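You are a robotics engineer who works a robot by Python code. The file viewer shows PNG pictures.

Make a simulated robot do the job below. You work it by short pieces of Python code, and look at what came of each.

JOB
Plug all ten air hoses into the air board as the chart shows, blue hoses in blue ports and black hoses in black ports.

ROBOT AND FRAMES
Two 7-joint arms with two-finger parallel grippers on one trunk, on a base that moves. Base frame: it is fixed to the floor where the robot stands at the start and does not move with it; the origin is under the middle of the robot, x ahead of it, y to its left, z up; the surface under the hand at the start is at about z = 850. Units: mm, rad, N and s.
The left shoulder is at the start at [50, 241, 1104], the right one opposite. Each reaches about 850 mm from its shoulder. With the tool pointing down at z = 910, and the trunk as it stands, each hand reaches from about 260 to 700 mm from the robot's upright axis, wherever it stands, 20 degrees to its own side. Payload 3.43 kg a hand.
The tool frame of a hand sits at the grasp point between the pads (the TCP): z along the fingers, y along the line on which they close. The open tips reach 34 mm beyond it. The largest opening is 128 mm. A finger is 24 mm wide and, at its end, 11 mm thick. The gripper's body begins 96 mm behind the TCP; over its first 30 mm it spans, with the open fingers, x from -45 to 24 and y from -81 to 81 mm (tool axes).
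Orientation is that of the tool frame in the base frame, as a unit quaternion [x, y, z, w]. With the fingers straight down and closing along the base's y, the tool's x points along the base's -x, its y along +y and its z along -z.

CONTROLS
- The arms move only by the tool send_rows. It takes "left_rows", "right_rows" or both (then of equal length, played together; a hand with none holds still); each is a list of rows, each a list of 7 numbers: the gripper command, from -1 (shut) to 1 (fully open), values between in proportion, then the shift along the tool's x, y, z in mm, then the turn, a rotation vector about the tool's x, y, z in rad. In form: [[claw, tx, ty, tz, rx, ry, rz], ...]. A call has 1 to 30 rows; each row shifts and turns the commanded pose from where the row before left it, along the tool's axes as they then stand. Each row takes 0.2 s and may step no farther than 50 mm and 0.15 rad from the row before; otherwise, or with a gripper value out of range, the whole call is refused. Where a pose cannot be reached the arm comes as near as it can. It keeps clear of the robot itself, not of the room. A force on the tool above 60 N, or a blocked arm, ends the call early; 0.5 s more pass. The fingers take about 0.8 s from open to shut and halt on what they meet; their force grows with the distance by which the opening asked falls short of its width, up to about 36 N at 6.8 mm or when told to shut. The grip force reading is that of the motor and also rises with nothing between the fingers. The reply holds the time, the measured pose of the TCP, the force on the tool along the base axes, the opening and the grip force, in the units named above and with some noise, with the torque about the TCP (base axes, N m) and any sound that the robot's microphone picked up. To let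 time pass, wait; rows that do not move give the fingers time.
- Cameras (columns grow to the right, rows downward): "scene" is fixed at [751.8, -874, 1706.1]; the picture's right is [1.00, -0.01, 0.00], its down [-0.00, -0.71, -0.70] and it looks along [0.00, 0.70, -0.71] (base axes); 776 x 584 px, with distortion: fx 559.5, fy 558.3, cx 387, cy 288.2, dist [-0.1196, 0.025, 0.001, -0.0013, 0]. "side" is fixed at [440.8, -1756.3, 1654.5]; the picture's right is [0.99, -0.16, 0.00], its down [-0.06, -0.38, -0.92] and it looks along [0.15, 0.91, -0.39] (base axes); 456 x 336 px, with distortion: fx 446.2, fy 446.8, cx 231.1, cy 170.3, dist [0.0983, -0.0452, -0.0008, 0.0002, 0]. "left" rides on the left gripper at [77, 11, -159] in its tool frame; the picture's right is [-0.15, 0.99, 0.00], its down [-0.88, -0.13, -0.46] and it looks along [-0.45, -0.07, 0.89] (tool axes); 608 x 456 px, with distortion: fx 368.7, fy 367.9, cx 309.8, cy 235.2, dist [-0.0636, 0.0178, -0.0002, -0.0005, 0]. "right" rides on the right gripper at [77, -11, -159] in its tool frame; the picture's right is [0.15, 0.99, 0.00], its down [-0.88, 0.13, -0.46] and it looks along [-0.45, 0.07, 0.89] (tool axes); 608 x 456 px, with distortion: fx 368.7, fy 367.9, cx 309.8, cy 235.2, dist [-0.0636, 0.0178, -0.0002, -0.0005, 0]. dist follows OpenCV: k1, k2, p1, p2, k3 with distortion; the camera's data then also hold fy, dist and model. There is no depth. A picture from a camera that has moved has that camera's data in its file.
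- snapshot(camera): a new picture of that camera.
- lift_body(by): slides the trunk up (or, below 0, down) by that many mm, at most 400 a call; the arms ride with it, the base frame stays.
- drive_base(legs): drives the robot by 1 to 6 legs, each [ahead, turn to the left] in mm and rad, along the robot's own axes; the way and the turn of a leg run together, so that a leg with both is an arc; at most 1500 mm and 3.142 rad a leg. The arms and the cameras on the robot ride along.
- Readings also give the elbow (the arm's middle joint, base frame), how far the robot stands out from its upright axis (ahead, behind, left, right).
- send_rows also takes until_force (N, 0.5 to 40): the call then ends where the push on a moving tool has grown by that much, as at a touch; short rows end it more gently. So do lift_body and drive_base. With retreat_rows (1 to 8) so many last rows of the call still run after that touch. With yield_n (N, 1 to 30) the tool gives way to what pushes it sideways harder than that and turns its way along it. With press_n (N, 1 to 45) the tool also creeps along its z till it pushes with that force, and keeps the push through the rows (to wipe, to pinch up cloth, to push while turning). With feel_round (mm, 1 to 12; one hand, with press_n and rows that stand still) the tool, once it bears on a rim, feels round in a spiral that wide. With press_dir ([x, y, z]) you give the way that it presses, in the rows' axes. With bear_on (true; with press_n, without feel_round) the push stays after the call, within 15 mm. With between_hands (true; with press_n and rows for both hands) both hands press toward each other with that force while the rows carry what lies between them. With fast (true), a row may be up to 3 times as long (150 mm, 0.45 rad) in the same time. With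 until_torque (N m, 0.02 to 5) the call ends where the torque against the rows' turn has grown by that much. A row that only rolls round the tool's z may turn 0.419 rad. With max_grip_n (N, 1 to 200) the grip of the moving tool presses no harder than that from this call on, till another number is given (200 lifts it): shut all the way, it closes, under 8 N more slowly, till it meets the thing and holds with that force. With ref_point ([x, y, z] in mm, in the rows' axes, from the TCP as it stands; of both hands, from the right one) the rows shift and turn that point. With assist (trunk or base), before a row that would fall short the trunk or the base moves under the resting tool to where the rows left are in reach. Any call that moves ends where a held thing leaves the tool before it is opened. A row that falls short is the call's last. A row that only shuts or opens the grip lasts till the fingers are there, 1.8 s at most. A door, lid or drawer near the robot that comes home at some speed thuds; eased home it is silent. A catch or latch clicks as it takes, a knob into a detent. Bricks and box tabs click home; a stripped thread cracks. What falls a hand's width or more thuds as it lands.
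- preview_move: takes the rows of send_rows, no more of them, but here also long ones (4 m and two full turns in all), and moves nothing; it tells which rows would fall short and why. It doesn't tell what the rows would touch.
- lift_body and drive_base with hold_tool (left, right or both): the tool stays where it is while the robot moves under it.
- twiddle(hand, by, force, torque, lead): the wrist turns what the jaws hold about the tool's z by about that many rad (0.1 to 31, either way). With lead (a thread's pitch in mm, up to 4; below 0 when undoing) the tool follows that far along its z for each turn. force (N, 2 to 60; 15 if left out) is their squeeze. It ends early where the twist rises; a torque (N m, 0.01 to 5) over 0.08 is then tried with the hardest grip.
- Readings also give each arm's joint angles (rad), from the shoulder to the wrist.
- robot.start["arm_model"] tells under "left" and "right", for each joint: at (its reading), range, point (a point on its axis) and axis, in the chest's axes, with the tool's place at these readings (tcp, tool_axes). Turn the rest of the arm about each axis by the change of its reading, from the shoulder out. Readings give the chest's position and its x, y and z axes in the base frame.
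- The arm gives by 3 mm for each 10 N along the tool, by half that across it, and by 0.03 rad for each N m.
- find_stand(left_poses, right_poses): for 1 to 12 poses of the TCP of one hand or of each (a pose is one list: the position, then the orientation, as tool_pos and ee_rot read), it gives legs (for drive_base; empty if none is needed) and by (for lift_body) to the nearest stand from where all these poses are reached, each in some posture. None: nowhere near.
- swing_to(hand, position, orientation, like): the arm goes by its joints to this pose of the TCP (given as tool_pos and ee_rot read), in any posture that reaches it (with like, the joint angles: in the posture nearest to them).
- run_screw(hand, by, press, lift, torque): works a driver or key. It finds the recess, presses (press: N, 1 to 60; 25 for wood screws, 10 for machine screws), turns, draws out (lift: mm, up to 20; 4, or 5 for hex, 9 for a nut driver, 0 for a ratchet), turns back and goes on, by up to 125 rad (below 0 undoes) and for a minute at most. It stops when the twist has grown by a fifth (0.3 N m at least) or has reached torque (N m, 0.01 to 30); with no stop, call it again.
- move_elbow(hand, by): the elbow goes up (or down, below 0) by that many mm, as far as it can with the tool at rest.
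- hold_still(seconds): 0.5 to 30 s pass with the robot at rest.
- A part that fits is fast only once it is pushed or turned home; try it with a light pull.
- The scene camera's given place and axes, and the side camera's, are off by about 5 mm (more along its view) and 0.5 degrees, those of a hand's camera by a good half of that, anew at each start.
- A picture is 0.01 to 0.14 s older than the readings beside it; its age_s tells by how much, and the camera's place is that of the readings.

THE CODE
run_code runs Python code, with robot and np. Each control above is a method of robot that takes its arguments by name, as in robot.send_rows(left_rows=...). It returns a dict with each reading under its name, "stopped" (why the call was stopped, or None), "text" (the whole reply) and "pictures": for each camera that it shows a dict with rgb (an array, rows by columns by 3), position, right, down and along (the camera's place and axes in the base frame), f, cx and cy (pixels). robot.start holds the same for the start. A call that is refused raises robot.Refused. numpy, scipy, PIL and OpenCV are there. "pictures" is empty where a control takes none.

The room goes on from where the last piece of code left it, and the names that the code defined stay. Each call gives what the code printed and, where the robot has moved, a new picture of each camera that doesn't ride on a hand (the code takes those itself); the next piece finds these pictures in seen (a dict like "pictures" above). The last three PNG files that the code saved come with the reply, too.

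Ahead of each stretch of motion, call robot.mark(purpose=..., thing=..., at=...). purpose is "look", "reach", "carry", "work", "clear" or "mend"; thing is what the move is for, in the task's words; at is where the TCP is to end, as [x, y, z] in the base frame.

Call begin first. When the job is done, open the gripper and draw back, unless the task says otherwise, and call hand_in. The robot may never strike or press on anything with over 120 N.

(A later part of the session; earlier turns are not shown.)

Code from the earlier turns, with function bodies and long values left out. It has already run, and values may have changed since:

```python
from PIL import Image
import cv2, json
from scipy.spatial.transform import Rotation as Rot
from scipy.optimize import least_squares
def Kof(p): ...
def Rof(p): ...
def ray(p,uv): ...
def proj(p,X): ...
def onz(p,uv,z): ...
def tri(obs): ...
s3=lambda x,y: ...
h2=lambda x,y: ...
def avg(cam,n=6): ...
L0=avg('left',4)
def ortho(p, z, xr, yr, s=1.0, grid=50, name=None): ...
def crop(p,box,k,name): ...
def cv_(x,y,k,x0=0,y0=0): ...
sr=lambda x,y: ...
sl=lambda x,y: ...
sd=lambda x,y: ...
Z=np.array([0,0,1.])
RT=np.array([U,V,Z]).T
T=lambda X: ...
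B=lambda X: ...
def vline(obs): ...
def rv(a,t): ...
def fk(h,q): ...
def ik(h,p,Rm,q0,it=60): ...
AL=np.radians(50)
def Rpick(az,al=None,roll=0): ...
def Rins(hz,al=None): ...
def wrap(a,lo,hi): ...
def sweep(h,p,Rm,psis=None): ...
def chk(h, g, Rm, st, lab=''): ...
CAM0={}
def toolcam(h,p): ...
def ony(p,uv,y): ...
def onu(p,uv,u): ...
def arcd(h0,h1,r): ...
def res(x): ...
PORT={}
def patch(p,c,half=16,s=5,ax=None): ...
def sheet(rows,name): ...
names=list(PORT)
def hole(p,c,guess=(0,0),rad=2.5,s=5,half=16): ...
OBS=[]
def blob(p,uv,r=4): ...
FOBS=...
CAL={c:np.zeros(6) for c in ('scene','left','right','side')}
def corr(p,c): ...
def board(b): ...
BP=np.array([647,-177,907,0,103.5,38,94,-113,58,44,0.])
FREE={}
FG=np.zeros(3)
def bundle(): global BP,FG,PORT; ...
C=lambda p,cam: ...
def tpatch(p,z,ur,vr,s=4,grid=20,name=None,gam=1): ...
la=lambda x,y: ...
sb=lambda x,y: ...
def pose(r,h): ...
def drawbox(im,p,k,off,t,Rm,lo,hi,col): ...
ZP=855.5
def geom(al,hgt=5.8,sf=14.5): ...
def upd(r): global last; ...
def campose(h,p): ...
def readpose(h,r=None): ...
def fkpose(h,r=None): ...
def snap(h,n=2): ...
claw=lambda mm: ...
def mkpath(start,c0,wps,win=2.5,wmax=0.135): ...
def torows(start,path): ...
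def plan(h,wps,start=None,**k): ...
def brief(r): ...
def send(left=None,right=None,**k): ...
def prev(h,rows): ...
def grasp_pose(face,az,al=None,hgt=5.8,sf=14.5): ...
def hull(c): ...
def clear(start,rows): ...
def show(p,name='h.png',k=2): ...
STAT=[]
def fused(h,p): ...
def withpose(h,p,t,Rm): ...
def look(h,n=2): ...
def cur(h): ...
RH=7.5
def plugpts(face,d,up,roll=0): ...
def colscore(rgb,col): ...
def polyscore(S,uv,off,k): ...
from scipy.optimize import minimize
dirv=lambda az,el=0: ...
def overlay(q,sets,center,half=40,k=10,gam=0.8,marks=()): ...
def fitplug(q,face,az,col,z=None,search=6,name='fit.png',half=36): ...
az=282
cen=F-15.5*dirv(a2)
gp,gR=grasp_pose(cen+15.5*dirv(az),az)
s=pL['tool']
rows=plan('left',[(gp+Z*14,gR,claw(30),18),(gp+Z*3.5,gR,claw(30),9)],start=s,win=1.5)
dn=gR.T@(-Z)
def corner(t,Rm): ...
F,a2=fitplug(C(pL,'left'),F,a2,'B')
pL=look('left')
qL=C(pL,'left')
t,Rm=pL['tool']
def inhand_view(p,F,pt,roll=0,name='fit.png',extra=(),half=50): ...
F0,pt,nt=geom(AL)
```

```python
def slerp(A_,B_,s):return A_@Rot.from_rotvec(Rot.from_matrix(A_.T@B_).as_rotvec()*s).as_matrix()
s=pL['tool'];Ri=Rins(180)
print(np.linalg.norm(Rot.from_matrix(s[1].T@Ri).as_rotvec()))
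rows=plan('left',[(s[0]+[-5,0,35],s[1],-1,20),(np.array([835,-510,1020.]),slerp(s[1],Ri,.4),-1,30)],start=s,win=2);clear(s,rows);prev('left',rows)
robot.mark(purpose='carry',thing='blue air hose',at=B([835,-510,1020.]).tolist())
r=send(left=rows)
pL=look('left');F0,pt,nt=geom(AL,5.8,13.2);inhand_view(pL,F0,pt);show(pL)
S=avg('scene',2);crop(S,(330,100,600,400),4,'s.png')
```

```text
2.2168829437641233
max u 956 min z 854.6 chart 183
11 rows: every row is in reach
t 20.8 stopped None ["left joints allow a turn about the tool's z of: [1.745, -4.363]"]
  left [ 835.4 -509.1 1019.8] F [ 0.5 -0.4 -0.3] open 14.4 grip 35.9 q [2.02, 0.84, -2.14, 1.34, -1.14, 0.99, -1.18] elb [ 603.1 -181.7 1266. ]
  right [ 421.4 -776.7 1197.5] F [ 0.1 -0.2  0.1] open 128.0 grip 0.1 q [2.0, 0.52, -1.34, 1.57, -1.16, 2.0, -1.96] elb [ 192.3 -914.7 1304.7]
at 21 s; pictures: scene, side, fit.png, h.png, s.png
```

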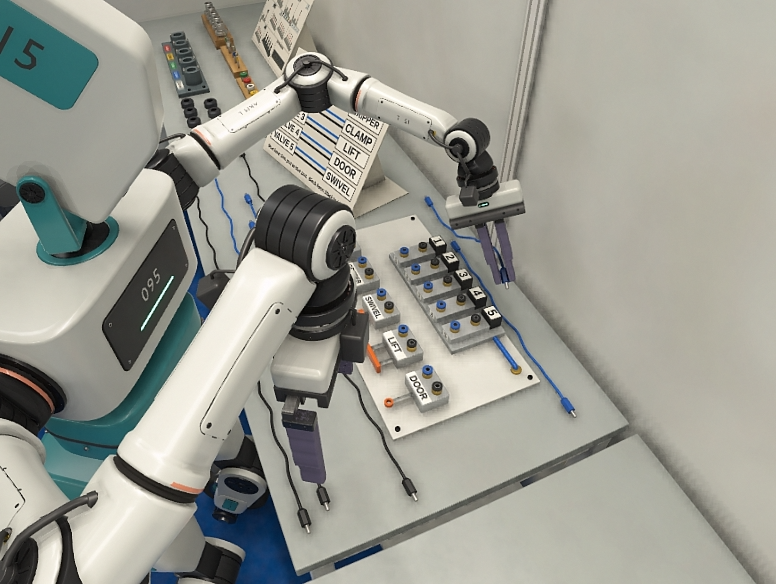

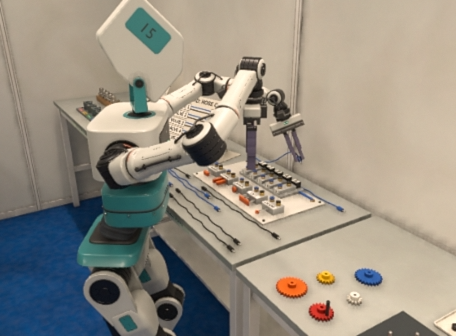

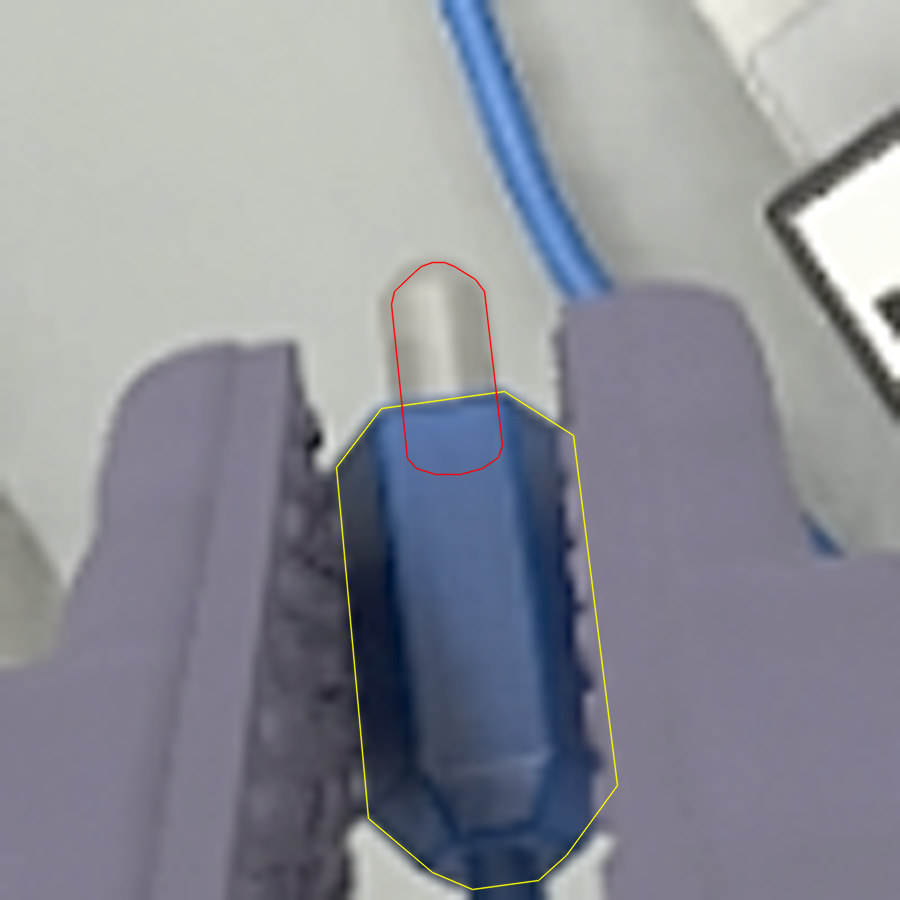

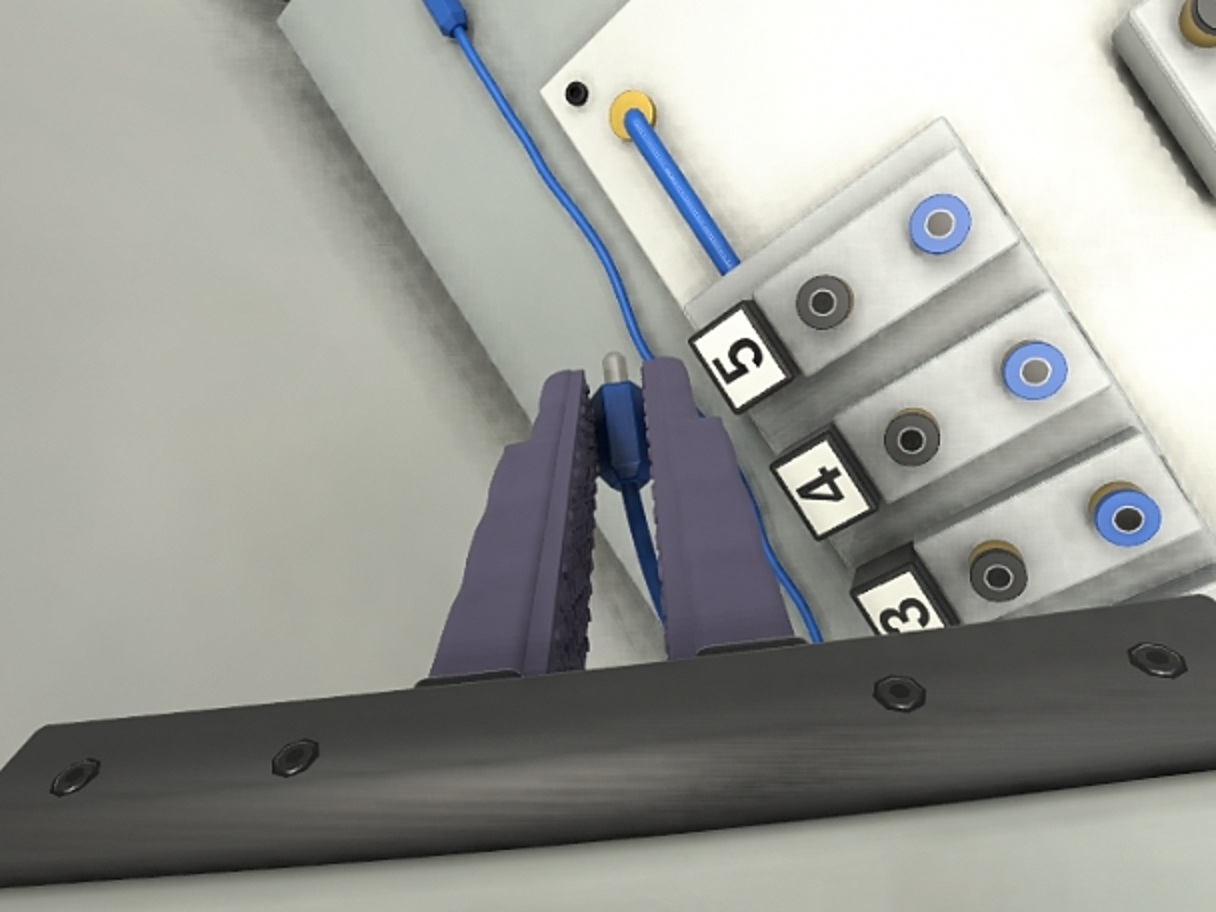

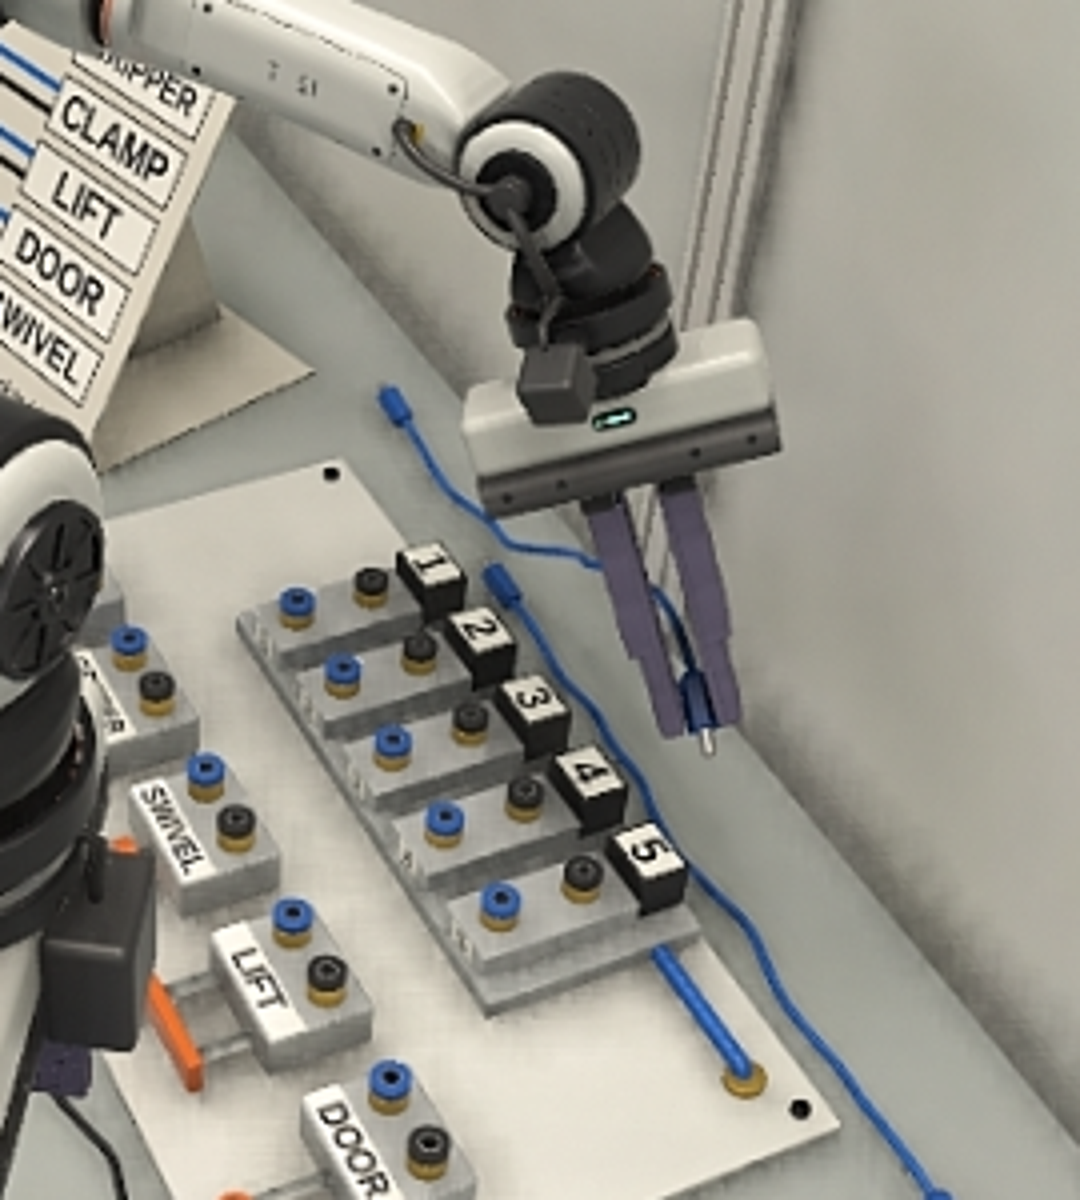

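```python
PS={}
def bundle(verbose=True):
    global BP,FG,PORT
    fr=sorted({o[2] for o in OBS if o[2] not in names})
    for n in fr:
        if n not in FREE:FREE[n]=T(tri([(o[1],o[3]) for o in OBS if o[2]==n])[0])
    cams=['scene','left','right'];groups={}
    for o in OBS:groups.setdefault(id(o[1]),[]).append(o)
    gk=[k for k,g in groups.items() if g[0][0]!='scene'];n0=32+3*len(fr)
    def unpack(x):
        return {c:x[6*i:6*i+6] for i,c in enumerate(cams)},x[18:29],x[29:32],{n:x[32+3*i:35+3*i] for i,n in enumerate(fr)},{k:x[n0+6*i:n0+6*i+6] for i,k in enumerate(gk)}
    def res(x,det=False):
        cal,b,fg,F,ps=unpack(x);P={**board(b),**F};r=[];D=[]
        for k,g in groups.items():
            c=cal[g[0][0]]+ps.get(k,0);q=corr(g[0][1],c);e=np.atleast_2d(proj(q,B([P[o[2]] for o in g])))-np.array([o[3] for o in g])
            r.append((e/np.array([o[4] for o in g])[:,None]).ravel());D.append((g[0][0],len(g),float(np.round(np.sqrt((e**2).mean()),2)),np.round(ps.get(k,0),1).tolist()))
            if k in ps:r.append(ps[k]/(np.array([.6,.6,.6,1.2,1.2,1.2]) if 'tool' in g[0][1] else np.array([1.1,1.1,1.1,1.2,1.2,1.2])))
        for h,X,uv in FOBS:
            X=np.array(X,float);X=X+[np.sign(X[0])*fg[0],np.sign(X[1])*fg[1],fg[2]]
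            e=proj(corr(toolcam(h,L0),cal[h]),X)-uv;r.append(e/0.5)
        r+=[cal['scene']/[4,4,7,8,8,8],cal['left']/[2.5,2.5,4,5,5,5],cal['right']/[2.5,2.5,4,5,5,5],fg/[.5,.5,.7]]
        return D if det else np.concatenate(r)
    x0=np.r_[np.concatenate([CAL[c] for c in cams]),BP,FG,np.concatenate([FREE[n] for n in fr]),np.concatenate([PS.get(k,np.zeros(6)) for k in gk])]
    s=least_squares(res,x0,loss='soft_l1',f_scale=2,max_nfev=30);cal,BP,FG,F,ps=unpack(s.x);CAL.update(cal);FREE.update(F);PS.update(ps);PORT=board(BP)
    sd_=np.sqrt(np.diag(np.linalg.inv(s.jac.T@s.jac)))
    if verbose:
        for d in res(s.x,True):print(d)
    print(CAL);print('board',np.round(BP,2).tolist(),'sd',sd_[18:22],'finger',FG)
def addports(p,ns,rad=3,sig=0.35):
    q=C(p,p['h']);tiles=[]
    for n in ns:
        uv,P,sc=hole(q,PORT[n],(0,0),rad);OBS.append((p['h'],p,n,uv,sig));print(n,P-PORT[n],round(sc))
        im=patch(q,P,12,8);cv2.circle(im,(96,96),28,(255,0,0),1);cv2.circle(im,(96,96),76,(255,255,0),1);tiles.append(im)
    return tiles
tl=addports(pL,['v5K','v4K','v3K','v3B']);OBS.append(('left',pL,'s4',blob(pL,h2(576,93),9),0.8))
qL=C(pL,'left')
for n in ('v5B','v4B'):tl.append(patch(qL,PORT[n],12,8))
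sheet([tl],'a.png');bundle()
print(np.array([s_[1] for s_ in STAT]),np.array([s_[2] for s_ in STAT]))
```

```text
v5K [1.2 0.7 0. ] 73
v4K [1.2 0.8 0. ] 76
v3K [1.3 0.8 0. ] 66
v3B [1.2 1.  0. ] 136
('scene', 34, 0.19, 0)
('left', 23, 0.09, [0.3, -0.3, -0.4, 0.1, 0.2, -0.1])
('right', 12, 0.15, [0.0, 0.4, -0.0, -0.0, -0.0, 0.2])
('left', 15, 0.22, [0.4, -0.2, -0.0, 0.2, 0.3, -0.1])
('right', 8, 0.33, [0.3, 0.9, -0.2, -0.5, 0.1, -0.1])
('left', 5, 0.1, [0.1, -0.4, 0.1, 0.3, 0.1, -0.3])
{'scene': array([-1.2,  1.6,  0.3, -1. ,  7.6, -2.5]), 'left': array([-0.4, -0.2,  5.1,  2.1,  5. ,  0.6]), 'right': array([-0.7,  0.1, -0.1, -4.4,  0.1, -2.2]), 'side': array([0., 0., 0., 0., 0., 0.])}
board [653.4, -176.91, 900.49, -3.2, 103.9, 37.91, 94.91, -110.76, 57.98, 44.99, 0.01] sd [0.9 0.8 1.7 1.5] finger [-0.5  0.5 -0.1]
[[ 2.8  1.9  0.5]
 [ 1.5  1.3  2.1]
 [ 0.5  1.1 -0.5]
 [ 0.6  0.9  0.5]] [[ 0.8  0.5 -0.6]
 [ 0.5  0.9  0.4]
 [-0.8  0.9 -0.8]
 [-0.2  1.4  1. ]]
at 21 s; pictures: a.png
```

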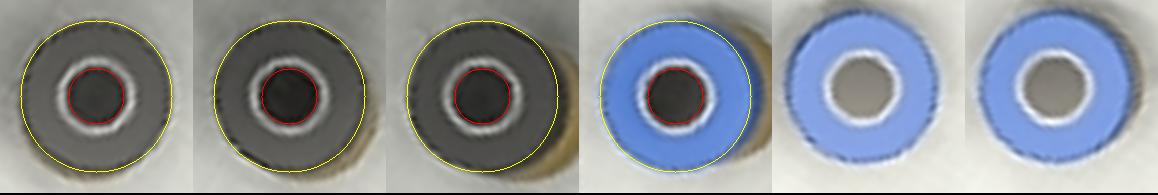

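```python
HELD={}
def ins_pose(h,port,hz,up):
    F,pt,al=HELD[h];Rm=Rins(hz,al);return PORT[port]+Z*up-Rm@(F+13*pt),Rm
def hoverview(h,port,name='fit.png',half=45,p=None):
    p=p or look(h);q=C(p,h);t,Rm=p['tool'];F,pt,al=HELD[h]
    a=np.arange(24)*np.pi/12;c=np.c_[np.cos(a),np.sin(a),0*a]
    uv,P,sc=hole(q,PORT[port],(0,0),4)
    tip=t+Rm@(F+13*pt)
    inhand_view(p,F+0*pt,pt,0,None)
    b,pn=plugpts(F,pt,np.array([pt[2],0,-pt[0]]));w=lambda X:proj(q,B(t+np.atleast_2d(X)@Rm.T))
    im=overlay(q,[(w(b),(255,255,0)),(w(pn),(255,0,0)),(proj(q,B(P+3.7*c)),(0,255,0)),(proj(q,B(P+9.5*c)),(0,255,0))],w(F+9*pt),half,int(450/half),0.7,[(proj(q,B([tip[0],tip[1],PORT[port][2]])),(255,0,255))])
    if name:Image.fromarray(im).save(name)
    print('port seen-model',P-PORT[port],'score %.0f'%sc,'tip-port(model)',tip-PORT[port],'axis',Rm@pt*100);return p,P,im
F0,pt,nt=geom(AL,5.8,13.2);HELD['left']=(F0+[0,-.3,0],pt,AL)
hp,hR=ins_pose('left','v3B',190,12);s=cur('left');print(s[0],hp)
rows=plan('left',[(hp+Z*35,hR,-1,35),(hp,hR,-1,20)],start=s,win=2);clear(s,rows);prev('left',rows)
robot.mark(purpose='carry',thing='blue air hose to valve 3',at=B(hp).tolist())
r=send(left=rows)
pL,P,_=hoverview('left','v3B');show(pL)
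S=avg('scene',2);crop(S,(300,100,570,400),4,'s.png')
```

```text
[ 834.8 -509.1 1019.1] [ 722.7 -408.   957. ]
max u 876 min z 923.3 chart 212
13 rows: every row is in reach
t 23.9 stopped None ["left joints allow a turn about the tool's z of: [2.094, -4.363]"]
  left [ 725.4 -408.5  956.1] F [ 0.5 -0.8 -0.9] open 14.4 grip 36.5 q [1.99, 0.94, -2.21, 2.18, -2.18, 1.48, -1.08] elb [ 600.1 -153.4 1246.8]
  right [ 421.5 -776.4 1197.9] F [-0.   0.4  0.4] open 128.0 grip 0.1 q [2.01, 0.52, -1.34, 1.57, -1.16, 2.0, -1.96] elb [ 185.8 -915.3 1299.6]
port seen-model [2.7 0.7 0. ] score 51 tip-port(model) [ 2.8 -0.3 11.1] axis [  -0.4   -0.1 -100. ]
at 24 s; pictures: scene, side, fit.png, h.png, s.png
```

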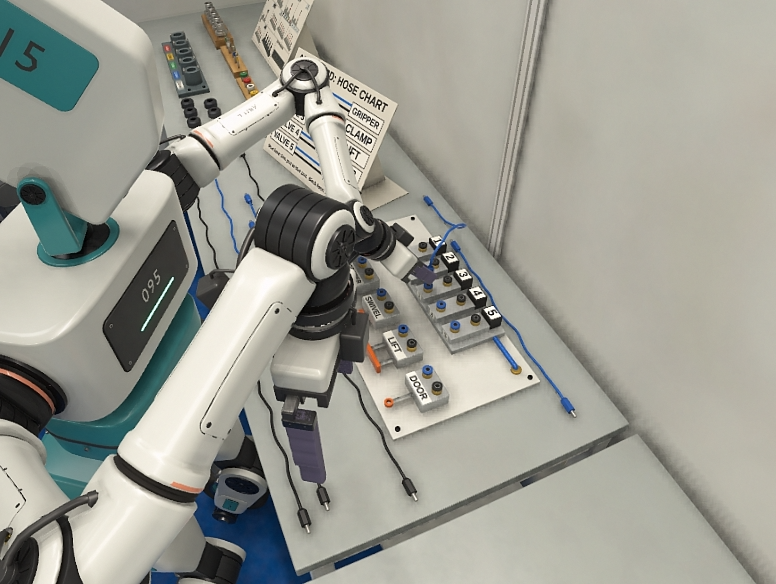

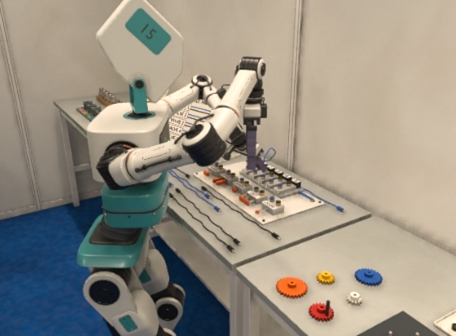

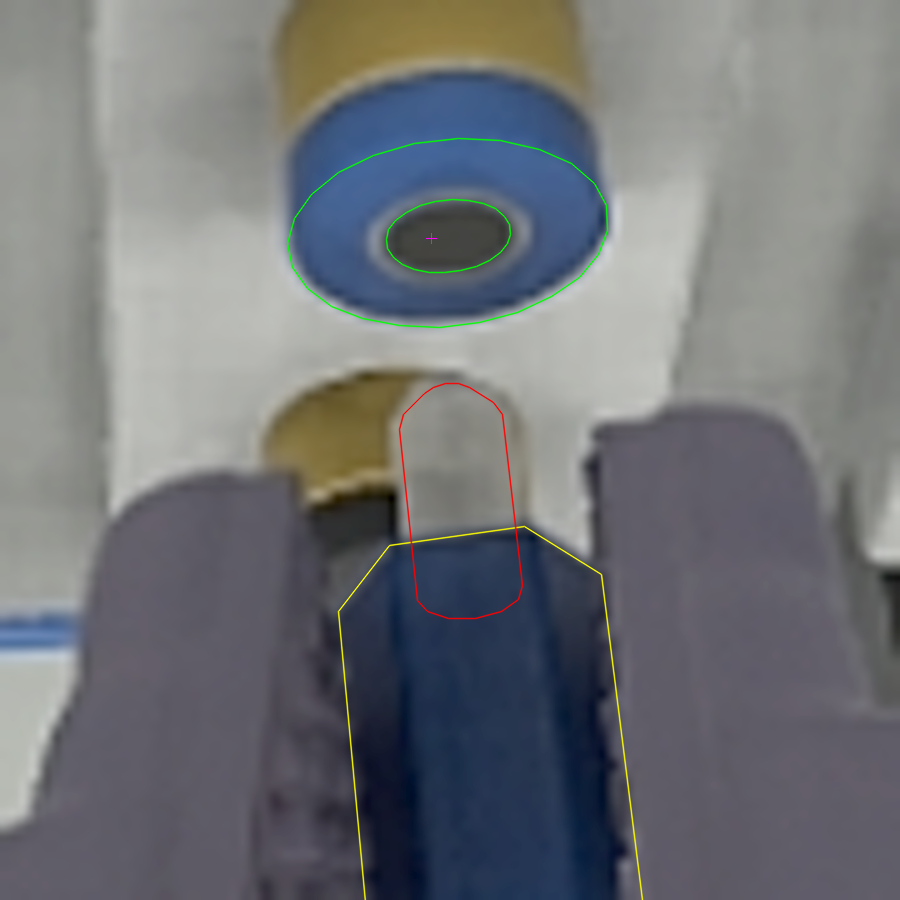

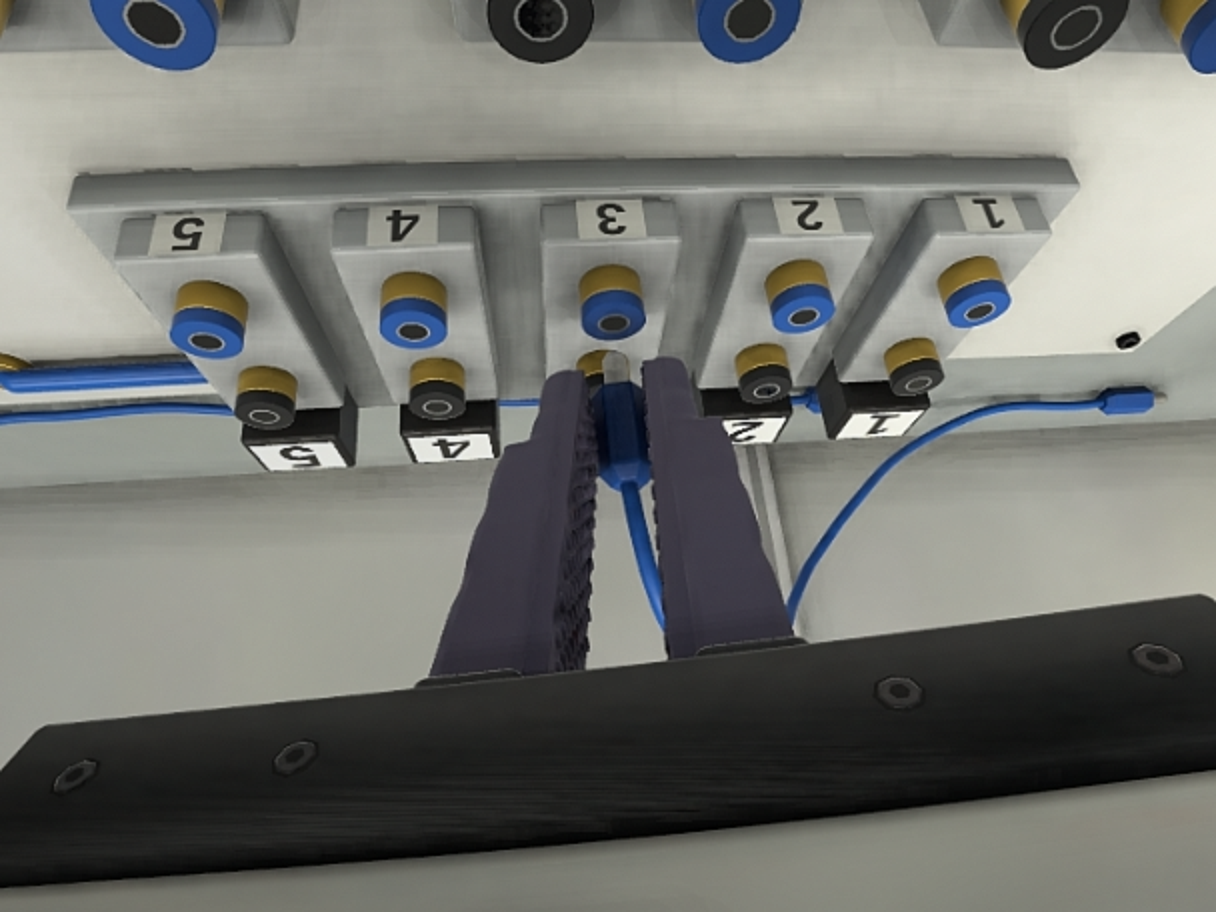

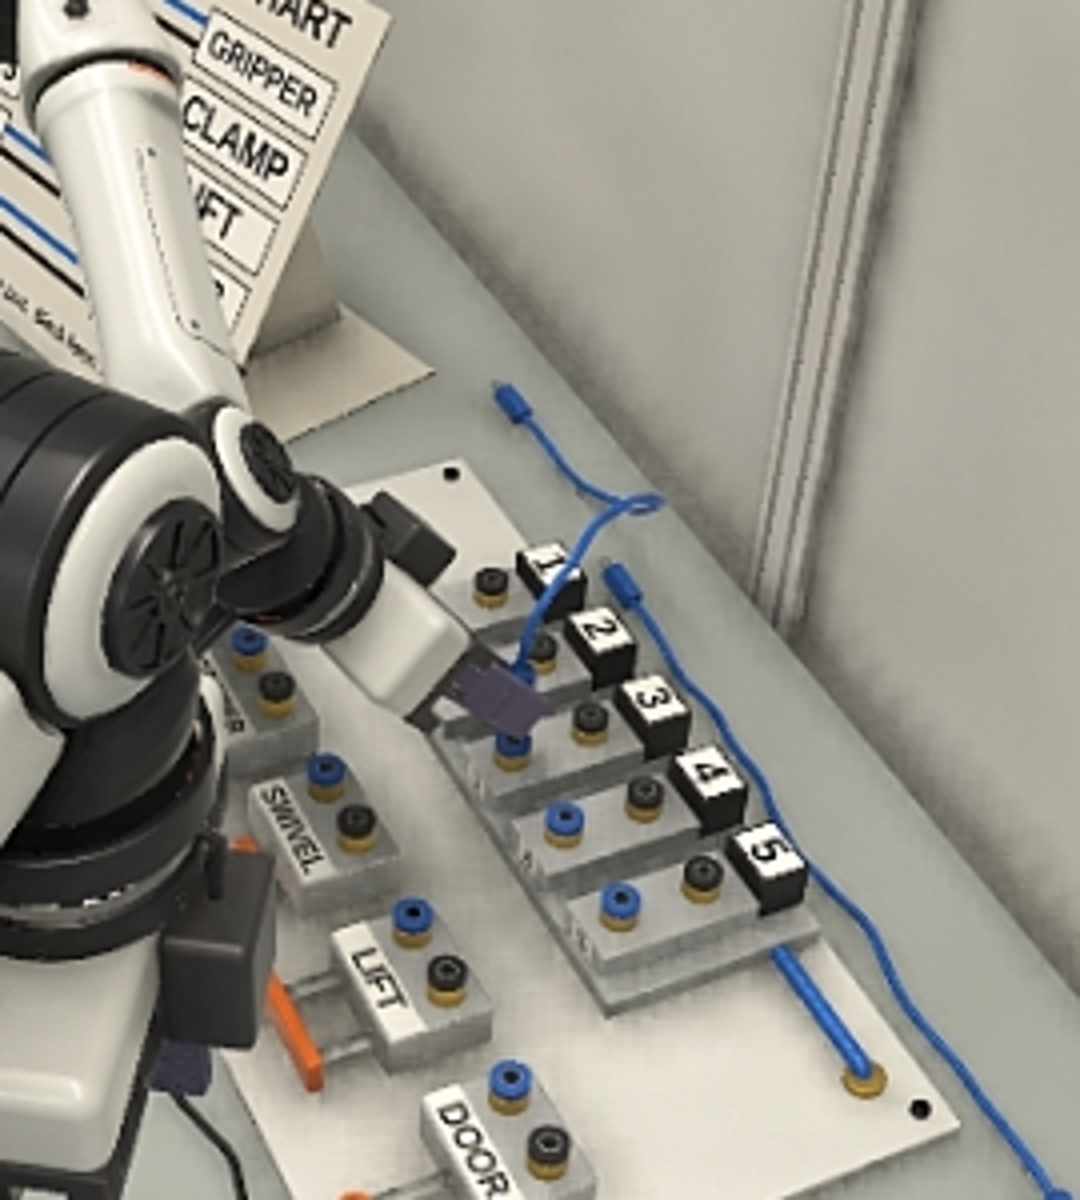

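```python
tl=addports(pL,['v1B','v2B','v3B','v4B','v5B','v1K','v4K','v5K','liftB','swivelB','gripK'],5,0.3)
sheet([tl[:6],tl[6:]],'a.png');bundle()
def pnp(p,ns,rad=4,show_=False):
    h=p['h'];t,Rm=p['tool'];q=C(p,h);ob=[]
    for n in ns:
        uv0=proj(q,B(PORT[n]))
        if not(12<uv0[0]<596 and 8<uv0[1]<330):continue
        uv,P,sc=hole(q,PORT[n],(0,0),rad)
        if sc>22:ob.append((n,uv,sc))
    def mk(x):return withpose(h,p,t+x[:3],Rot.from_rotvec(x[3:]/1000).as_matrix()@Rm)
    for it in range(3):
        X=B([PORT[o[0]] for o in ob]);UV=np.array([o[1] for o in ob])
        f=lambda x:np.r_[((np.atleast_2d(proj(C(mk(x),h),X))-UV)/0.3).ravel(),x/[.8,.8,.8,1.5,1.5,1.5]]
        s=least_squares(f,np.zeros(6),loss='soft_l1');e=np.linalg.norm(np.atleast_2d(proj(C(mk(s.x),h),X))-UV,axis=1)
        if e.max()<1.0 or len(ob)<3:break
        ob=[o for o,ee in zip(ob,e) if ee<max(1.0,e.max()*.6)]
    print('pnp',s.x,[(o[0],round(float(ee),1)) for o,ee in zip(ob,e)]);return mk(s.x)
USED=set()
p2=pnp(pL,[n for n in names if n not in USED]);_,P,_=hoverview('left','v3B',p=p2)
```

```text
v1B [3.  1.4 0. ] 109
v2B [3.  1.1 0. ] 104
v3B [2.7 0.7 0. ] 51
v4B [2.9 0.5 0. ] 103
v5B [2.9 0.4 0. ] 99
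v1K [2.9 1.3 0. ] 35
v4K [3.  0.5 0. ] 46
v5K [3.1 0.4 0. ] 47
liftB [3.3 0.4 0. ] 70
swivelB [3.5 1.  0. ] 44
gripK [2.6 1.4 0. ] 28
('scene', 34, 0.2, 0)
('left', 23, 0.11, [0.5, -0.5, -0.2, 0.3, 0.3, -0.2])
('right', 12, 0.17, [0.4, 0.9, 0.1, -0.0, -0.1, 0.2])
('left', 15, 0.22, [0.6, -0.5, 0.4, 0.5, 0.6, -0.1])
('right', 8, 0.34, [0.6, 1.1, -0.3, -0.6, 0.3, -0.1])
('left', 5, 0.12, [-0.2, -0.4, 0.3, 0.2, -0.3, -0.3])
('left', 11, 0.34, [-0.1, -0.1, -0.8, -0.5, -0.3, 0.0])
{'scene': array([-0.3, -0.4, -1.2, -1.3,  6.3, -1.9]), 'left': array([-0.2, -0.3,  2.4,  0.5,  4.1,  0.3]), 'right': array([-0.4,  0.5, -2.6, -3.8, -0.9, -2.2]), 'side': array([0., 0., 0., 0., 0., 0.])}
board [652.82, -176.47, 902.75, -2.51, 103.94, 37.89, 94.81, -110.93, 58.04, 45.05, -0.26] sd [0.8 0.6 1.  1.4] finger [-0.4  1.2 -0.3]
pnp [-0.4 -0.   0.2 -0.7  0.9 -1. ] [('gripK', 0.2), ('swivelK', 0.4), ('v1B', 0.3), ('v1K', 0.2), ('v2B', 0.2), ('v2K', 0.1), ('v3B', 0.1), ('v4B', 0.2), ('v4K', 0.0), ('v5B', 0.3), ('v5K', 0.1)]
port seen-model [-0.1  0.   0. ] score 51 tip-port(model) [ 2.9 -0.6  9.3] axis [  -0.5   -0.1 -100. ]
at 24 s; pictures: a.png, fit.png
```

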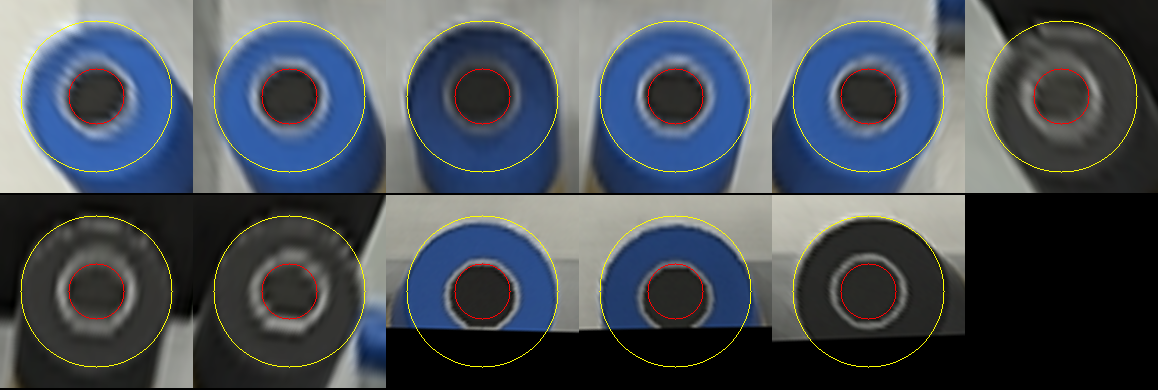

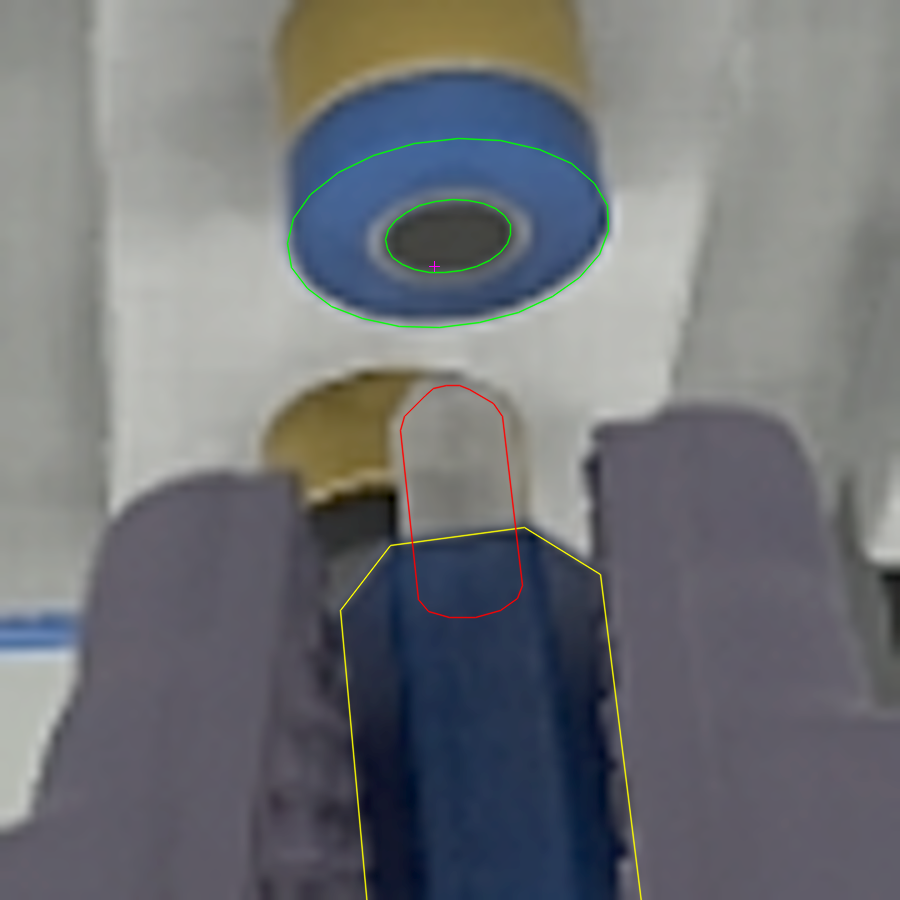

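```python
def hole(p,c,guess=(0,0),rad=2.5,s=5,half=16):
    im=patch(p,c,half,s).astype(float);g=im.mean(2)*.5+im.max(2)*.5
    k=np.arange(-7*s,7*s+1)/s;r=np.hypot(*np.meshgrid(k,k))
    a=np.clip((3.6-r)/0.6+.5,0,1)*(0.3+r/3.6);b=np.exp(-((r-4.45)/0.6)**2);ker=b/b.sum()-a/a.sum()
    sc=cv2.filter2D(g,-1,ker);gg=np.arange(-half*s,half*s+1)/s;X,Y=np.meshgrid(gg,gg)
    m=np.hypot(X-guess[0],Y-guess[1])<rad;i,j=np.unravel_index(np.argmax(np.where(m,sc,-1e9)),sc.shape)
    dx=.5*(sc[i,j-1]-sc[i,j+1])/(sc[i,j-1]-2*sc[i,j]+sc[i,j+1]-1e-9);dy=.5*(sc[i-1,j]-sc[i+1,j])/(sc[i-1,j]-2*sc[i,j]+sc[i+1,j]-1e-9)
    x=gg[j]+np.clip(dx,-1,1)/s;y=gg[i]+np.clip(dy,-1,1)/s
    P=np.array(c)+[-y,-x,0];return proj(p,B(P)),P,sc[i,j]
OBS[:]=[o for o in OBS if o[1] is not pL]
tl=addports(pL,['v1B','v2B','v3B','v4B','v5B','v1K','v2K','v4K','v5K'],3,0.25);bundle(False)
def pnp(p,ns=None,rad=3.5):
    h=p['h'];t,Rm=p['tool'];q=C(p,h);ob=[]
    for n in (ns or [n for n in names if n not in USED]):
        c=(B(PORT[n])-q['position'])@Rof(q)
        if c[2]<30 or np.hypot(c[0],c[1])>1.2*c[2]:continue
        e=proj(q,B(PORT[n]+np.array([[5,5,0],[-5,5,0],[5,-5,0],[-5,-5,0]])))
        if not(e[:,0].min()>0 and e[:,0].max()<607 and e[:,1].min()>0 and e[:,1].max()<330):continue
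        uv,P,sc=hole(q,PORT[n],(0,0),rad)
        if sc>20:ob.append((n,uv,sc))
    if not ob:print('pnp: no ports');return p
    def mk(x):return withpose(h,p,t+x[:3],Rot.from_rotvec(x[3:]/1000).as_matrix()@Rm)
    for it in range(4):
        X=B([PORT[o[0]] for o in ob]);UV=np.array([o[1] for o in ob])
        f=lambda x:np.r_[((np.atleast_2d(proj(C(mk(x),h),X))-UV)/0.3).ravel(),x/[.8,.8,.8,1.5,1.5,1.5]]
        s=least_squares(f,np.zeros(6),loss='soft_l1');e=np.linalg.norm(np.atleast_2d(proj(C(mk(s.x),h),X))-UV,axis=1)
        if e.max()<1.0 or len(ob)<3 or it==3:break
        ob=[o for o,ee in zip(ob,e) if ee<max(1.0,e.max()*.6)]
    print('pnp',s.x,[(o[0],round(float(ee),1)) for o,ee in zip(ob,e)]);return mk(s.x)
p2=pnp(pL);t,Rm=p2['tool'];F,pt,al=HELD['left'];tip=t+Rm@(F+13*pt);e=PORT['v3B']-tip;print(e)
robot.mark(purpose='work',thing='blue air hose into valve 3 blue port',at=B(t+e-13*Z).tolist())
def line(Rm,c,steps):return [[c]+[float(a) for a in Rm.T@np.array(d,float)]+[0.,0.,0.] for d in steps]
dz=e[2]+2.5
r=send(left=line(Rm,-1,[[e[0]*.6,e[1]*.6,dz*.5],[e[0]*.4,e[1]*.4,dz*.5]]+[[0,0,-1.5]]*8),until_force=6)
pL=look('left');p2=pnp(pL);hoverview('left','v3B',p=p2);print(r['text'])
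```

```text
v1B [ 0.4 -0.   0. ] 92
v2B [0.3 0.1 0. ] 90
v3B [0.2 0.1 0. ] 43
v4B [0.2 0.3 0. ] 92
v5B [0.2 0.4 0. ] 85
v1K [ 0.1 -0.1  0. ] 37
v2K [ 0.1 -0.1  0. ] 61
v4K [0.1 0.2 0. ] 52
v5K [0.2 0.3 0. ] 52
{'scene': array([-1.6,  0.5, -0.6, -0.7,  7.7, -2.8]), 'left': array([-0.3, -0.1,  3.1,  1.5,  4.7,  0.6]), 'right': array([-0.7,  0.2, -1.9, -5. ,  0.3, -2.2]), 'side': array([0., 0., 0., 0., 0., 0.])}
board [653.18, -176.62, 902.23, -3.12, 103.89, 37.92, 94.92, -110.82, 57.95, 44.95, 0.07] sd [0.8 0.7 1.  1.4] finger [-0.4  1.  -0.4]
pnp [-0.6 -0.2  0.2 -0.1 -0.  -0.1] [('v1B', 0.1), ('v1K', 0.1), ('v2B', 0.1), ('v2K', 0.1), ('v3B', 0.1), ('v4B', 0.0), ('v4K', 0.0), ('v5B', 0.1), ('v5K', 0.1)]
[-2.4  0.8 -9.5]
t 26.0 stopped stopped in row 8 (left hand): the force on the tool changed by as much as was asked; the commanded pose now lies on the row's line, as far along as the tool got ["left joints allow a turn about the tool's z of: [2.094, -4.363]", "stopped in row 8 (left hand): the force on the tool changed by as much as was asked; the commanded pose now lies on the row's line, as far along as the tool got"]
  left [ 721.6 -407.5  945.7] F [0.  0.3 1. ] open 14.4 grip 35.8 q [1.9, 0.96, -2.15, 2.19, -2.24, 1.52, -1.07] elb [ 603.5 -152.7 1230.1]
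  right [ 421.3 -776.5 1197.8] F [-1.1 -0.3  0. ] open 128.0 grip 0.1 q [2.01, 0.52, -1.34, 1.57, -1.16, 2.0, -1.96] elb [ 185.8 -915.3 1299.6]
pnp [-0.9 -0.9 -0.4 -0.9 -1.6 -0.8] [('gripK', 0.1), ('swivelB', 0.1), ('swivelK', 0.3), ('liftB', 0.2), ('v1B', 0.0), ('v1K', 0.2), ('v2B', 0.1), ('v2K', 0.1), ('v4B', 0.2), ('v4K', 0.1), ('v5B', 0.1), ('v5K', 0.1)]
port seen-model [-1.4  3.6  0. ] score 3 tip-port(model) [-1.4 -0.5 -1.2] axis [   0.3    0.  -100. ]
time: 26.0
left_tool_pos: [823.7, -90.5, 945.7]
left_ee_rot: [-0.27, 0.9, 0.099, 0.328]
left_force: [-0.1, 0.3, 1.0]
left_ft_torque: [0.01, 0.02, 0.0]
left_opening: 14.4
left_grip_force: 35.8
left_joint angles: [1.904, 0.955, -2.152, 2.189, -2.236, 1.517, -1.072]
left_elbow: [614.9, 97.2, 1230.1]
right_tool_pos: [693.0, -547.9, 1197.8]
right_ee_rot: [0.083, 0.997, 0.0, -0.001]
right_force: [-0.9, -0.7, 0.0]
right_ft_torque: [-0.03, 0.01, -0.01]
right_opening: 128.0
right_grip_force: 0.1
right_joint angles: [2.009, 0.522, -1.335, 1.567, -1.155, 2.004, -1.958]
right_elbow: [531.1, -768.2, 1299.6]
left joints allow a turn about the tool's z of: [2.094, -4.363]
trunk travel left (down, up): [-350.0, 51.0]
robot x, y, heading: [303.3, -344.8, -0.168]
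stands out: [507.0, 280.0, 553.0, 447.0]
chest position: [302.8, -342.7, 1178.7]
chest axes: [[0.9862, -0.1656, 0.0001], [0.1656, 0.9862, 0.0], [-0.0001, 0.0, 1.0]]
stopped in row 8 (left hand): the force on the tool changed by as much as was asked; the commanded pose now lies on the row's line, as far along as the tool got
at 26 s; pictures: scene, side, fit.png
```

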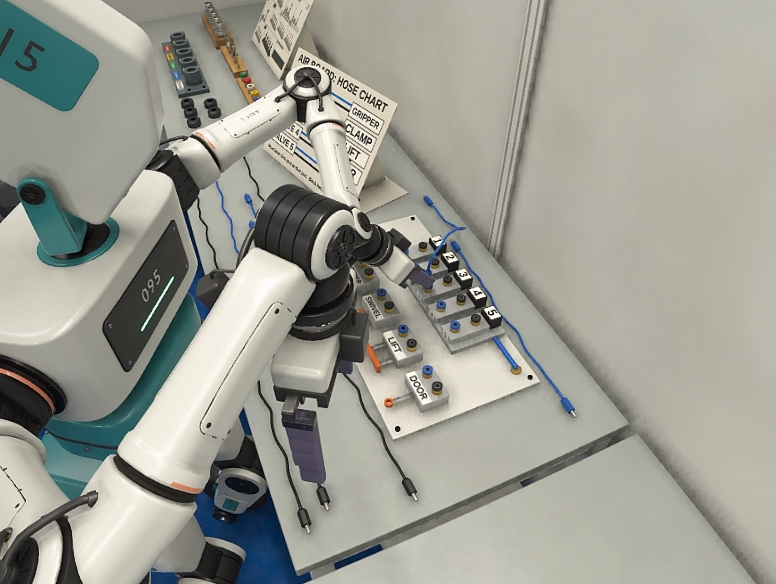

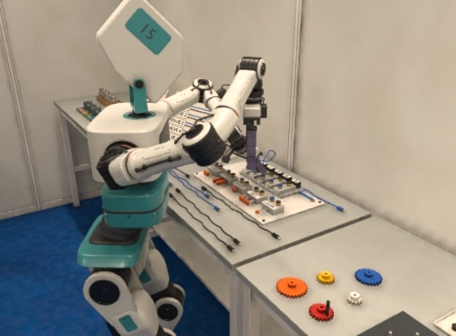

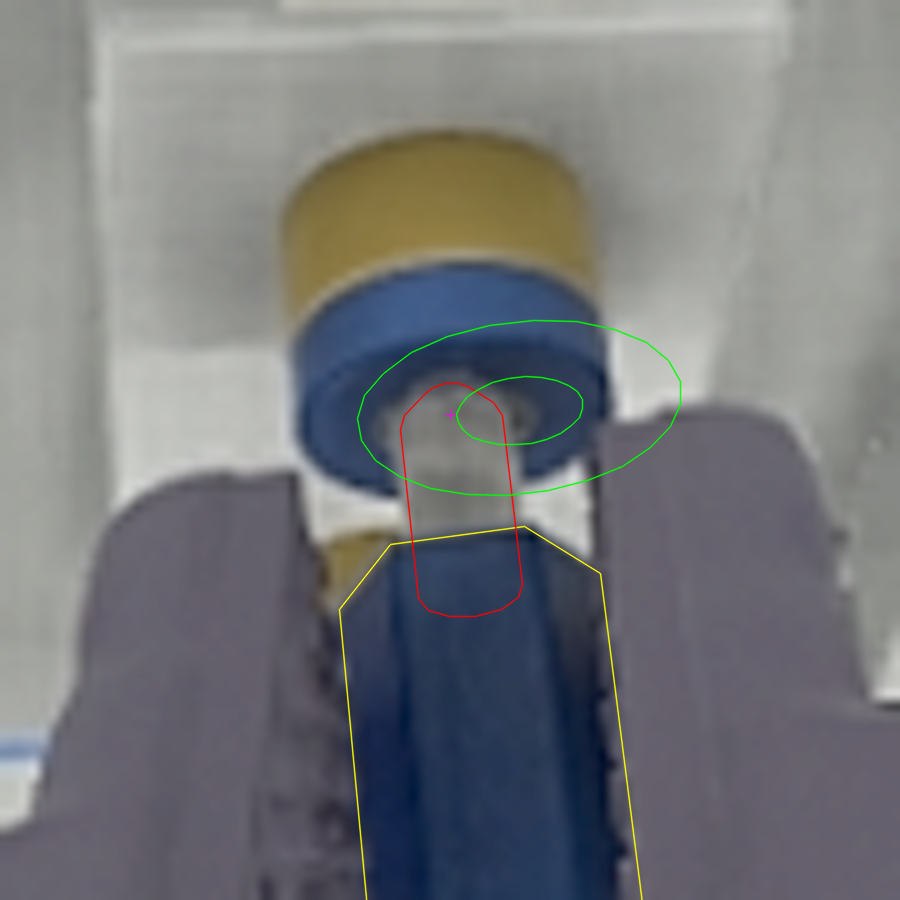

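```python
t,Rm=p2['tool'];tip=t+Rm@(F+13*pt);e=PORT['v3B']-tip
r=send(left=line(Rm,-1,[[e[0],e[1],0.3]]+[[0,0,-1.5]]*11),until_force=14)
def seat(h,port,name='fit.png',half=45):
    p=pnp(look(h),[n for n in names if n not in USED and n!=port]);q=C(p,h);t,Rm=p['tool'];F,pt,al=HELD[h]
    a=np.arange(24)*np.pi/12;c=np.c_[np.cos(a),np.sin(a),0*a];P=PORT[port]
    b,pn=plugpts(F,pt,np.array([pt[2],0,-pt[0]]));w=lambda X:proj(q,B(t+np.atleast_2d(X)@Rm.T))
    im=overlay(q,[(w(b),(255,255,0)),(w(pn),(255,0,0)),(proj(q,B(P+9.5*c)),(0,255,0))],w(F+2*pt),half,int(450/half),0.6)
    if name:Image.fromarray(im).save(name)
    print('face-port',t+Rm@F-P);return p,im
p2,_=seat('left','v3B')
```

```text
t 29.3 stopped stopped in row 12 (left hand): the force on the tool changed by as much as was asked; the commanded pose now lies on the row's line, as far along as the tool got ["left joints allow a turn about the tool's z of: [2.094, -4.363]", "stopped in row 12 (left hand): the force on the tool changed by as much as was asked; the commanded pose now lies on the row's line, as far along as the tool got"]
  left [ 724.  -407.6  935.2] F [1.  2.4 0.6] open 14.4 grip 35.8 q [1.87, 0.95, -2.16, 2.18, -2.28, 1.51, -1.05] elb [ 604.  -154.  1227.4]
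  right [ 421.6 -776.4 1198.1] F [-0.2  0.6  0.3] open 128.0 grip 0.0 q [2.01, 0.52, -1.34, 1.57, -1.16, 2.0, -1.96] elb [ 185.8 -915.3 1299.6]
pnp [-0.7 -0.6  0.1 -0.1 -1.9 -0.9] [('gripK', 0.2), ('swivelB', 0.1), ('swivelK', 0.3), ('liftB', 0.2), ('v1B', 0.1), ('v1K', 0.1), ('v2B', 0.0), ('v2K', 0.1), ('v4B', 0.2), ('v4K', 0.1), ('v5B', 0.1), ('v5K', 0.0)]
face-port [1.2 0.  1.2]
at 29 s; pictures: scene, side, fit.png
```

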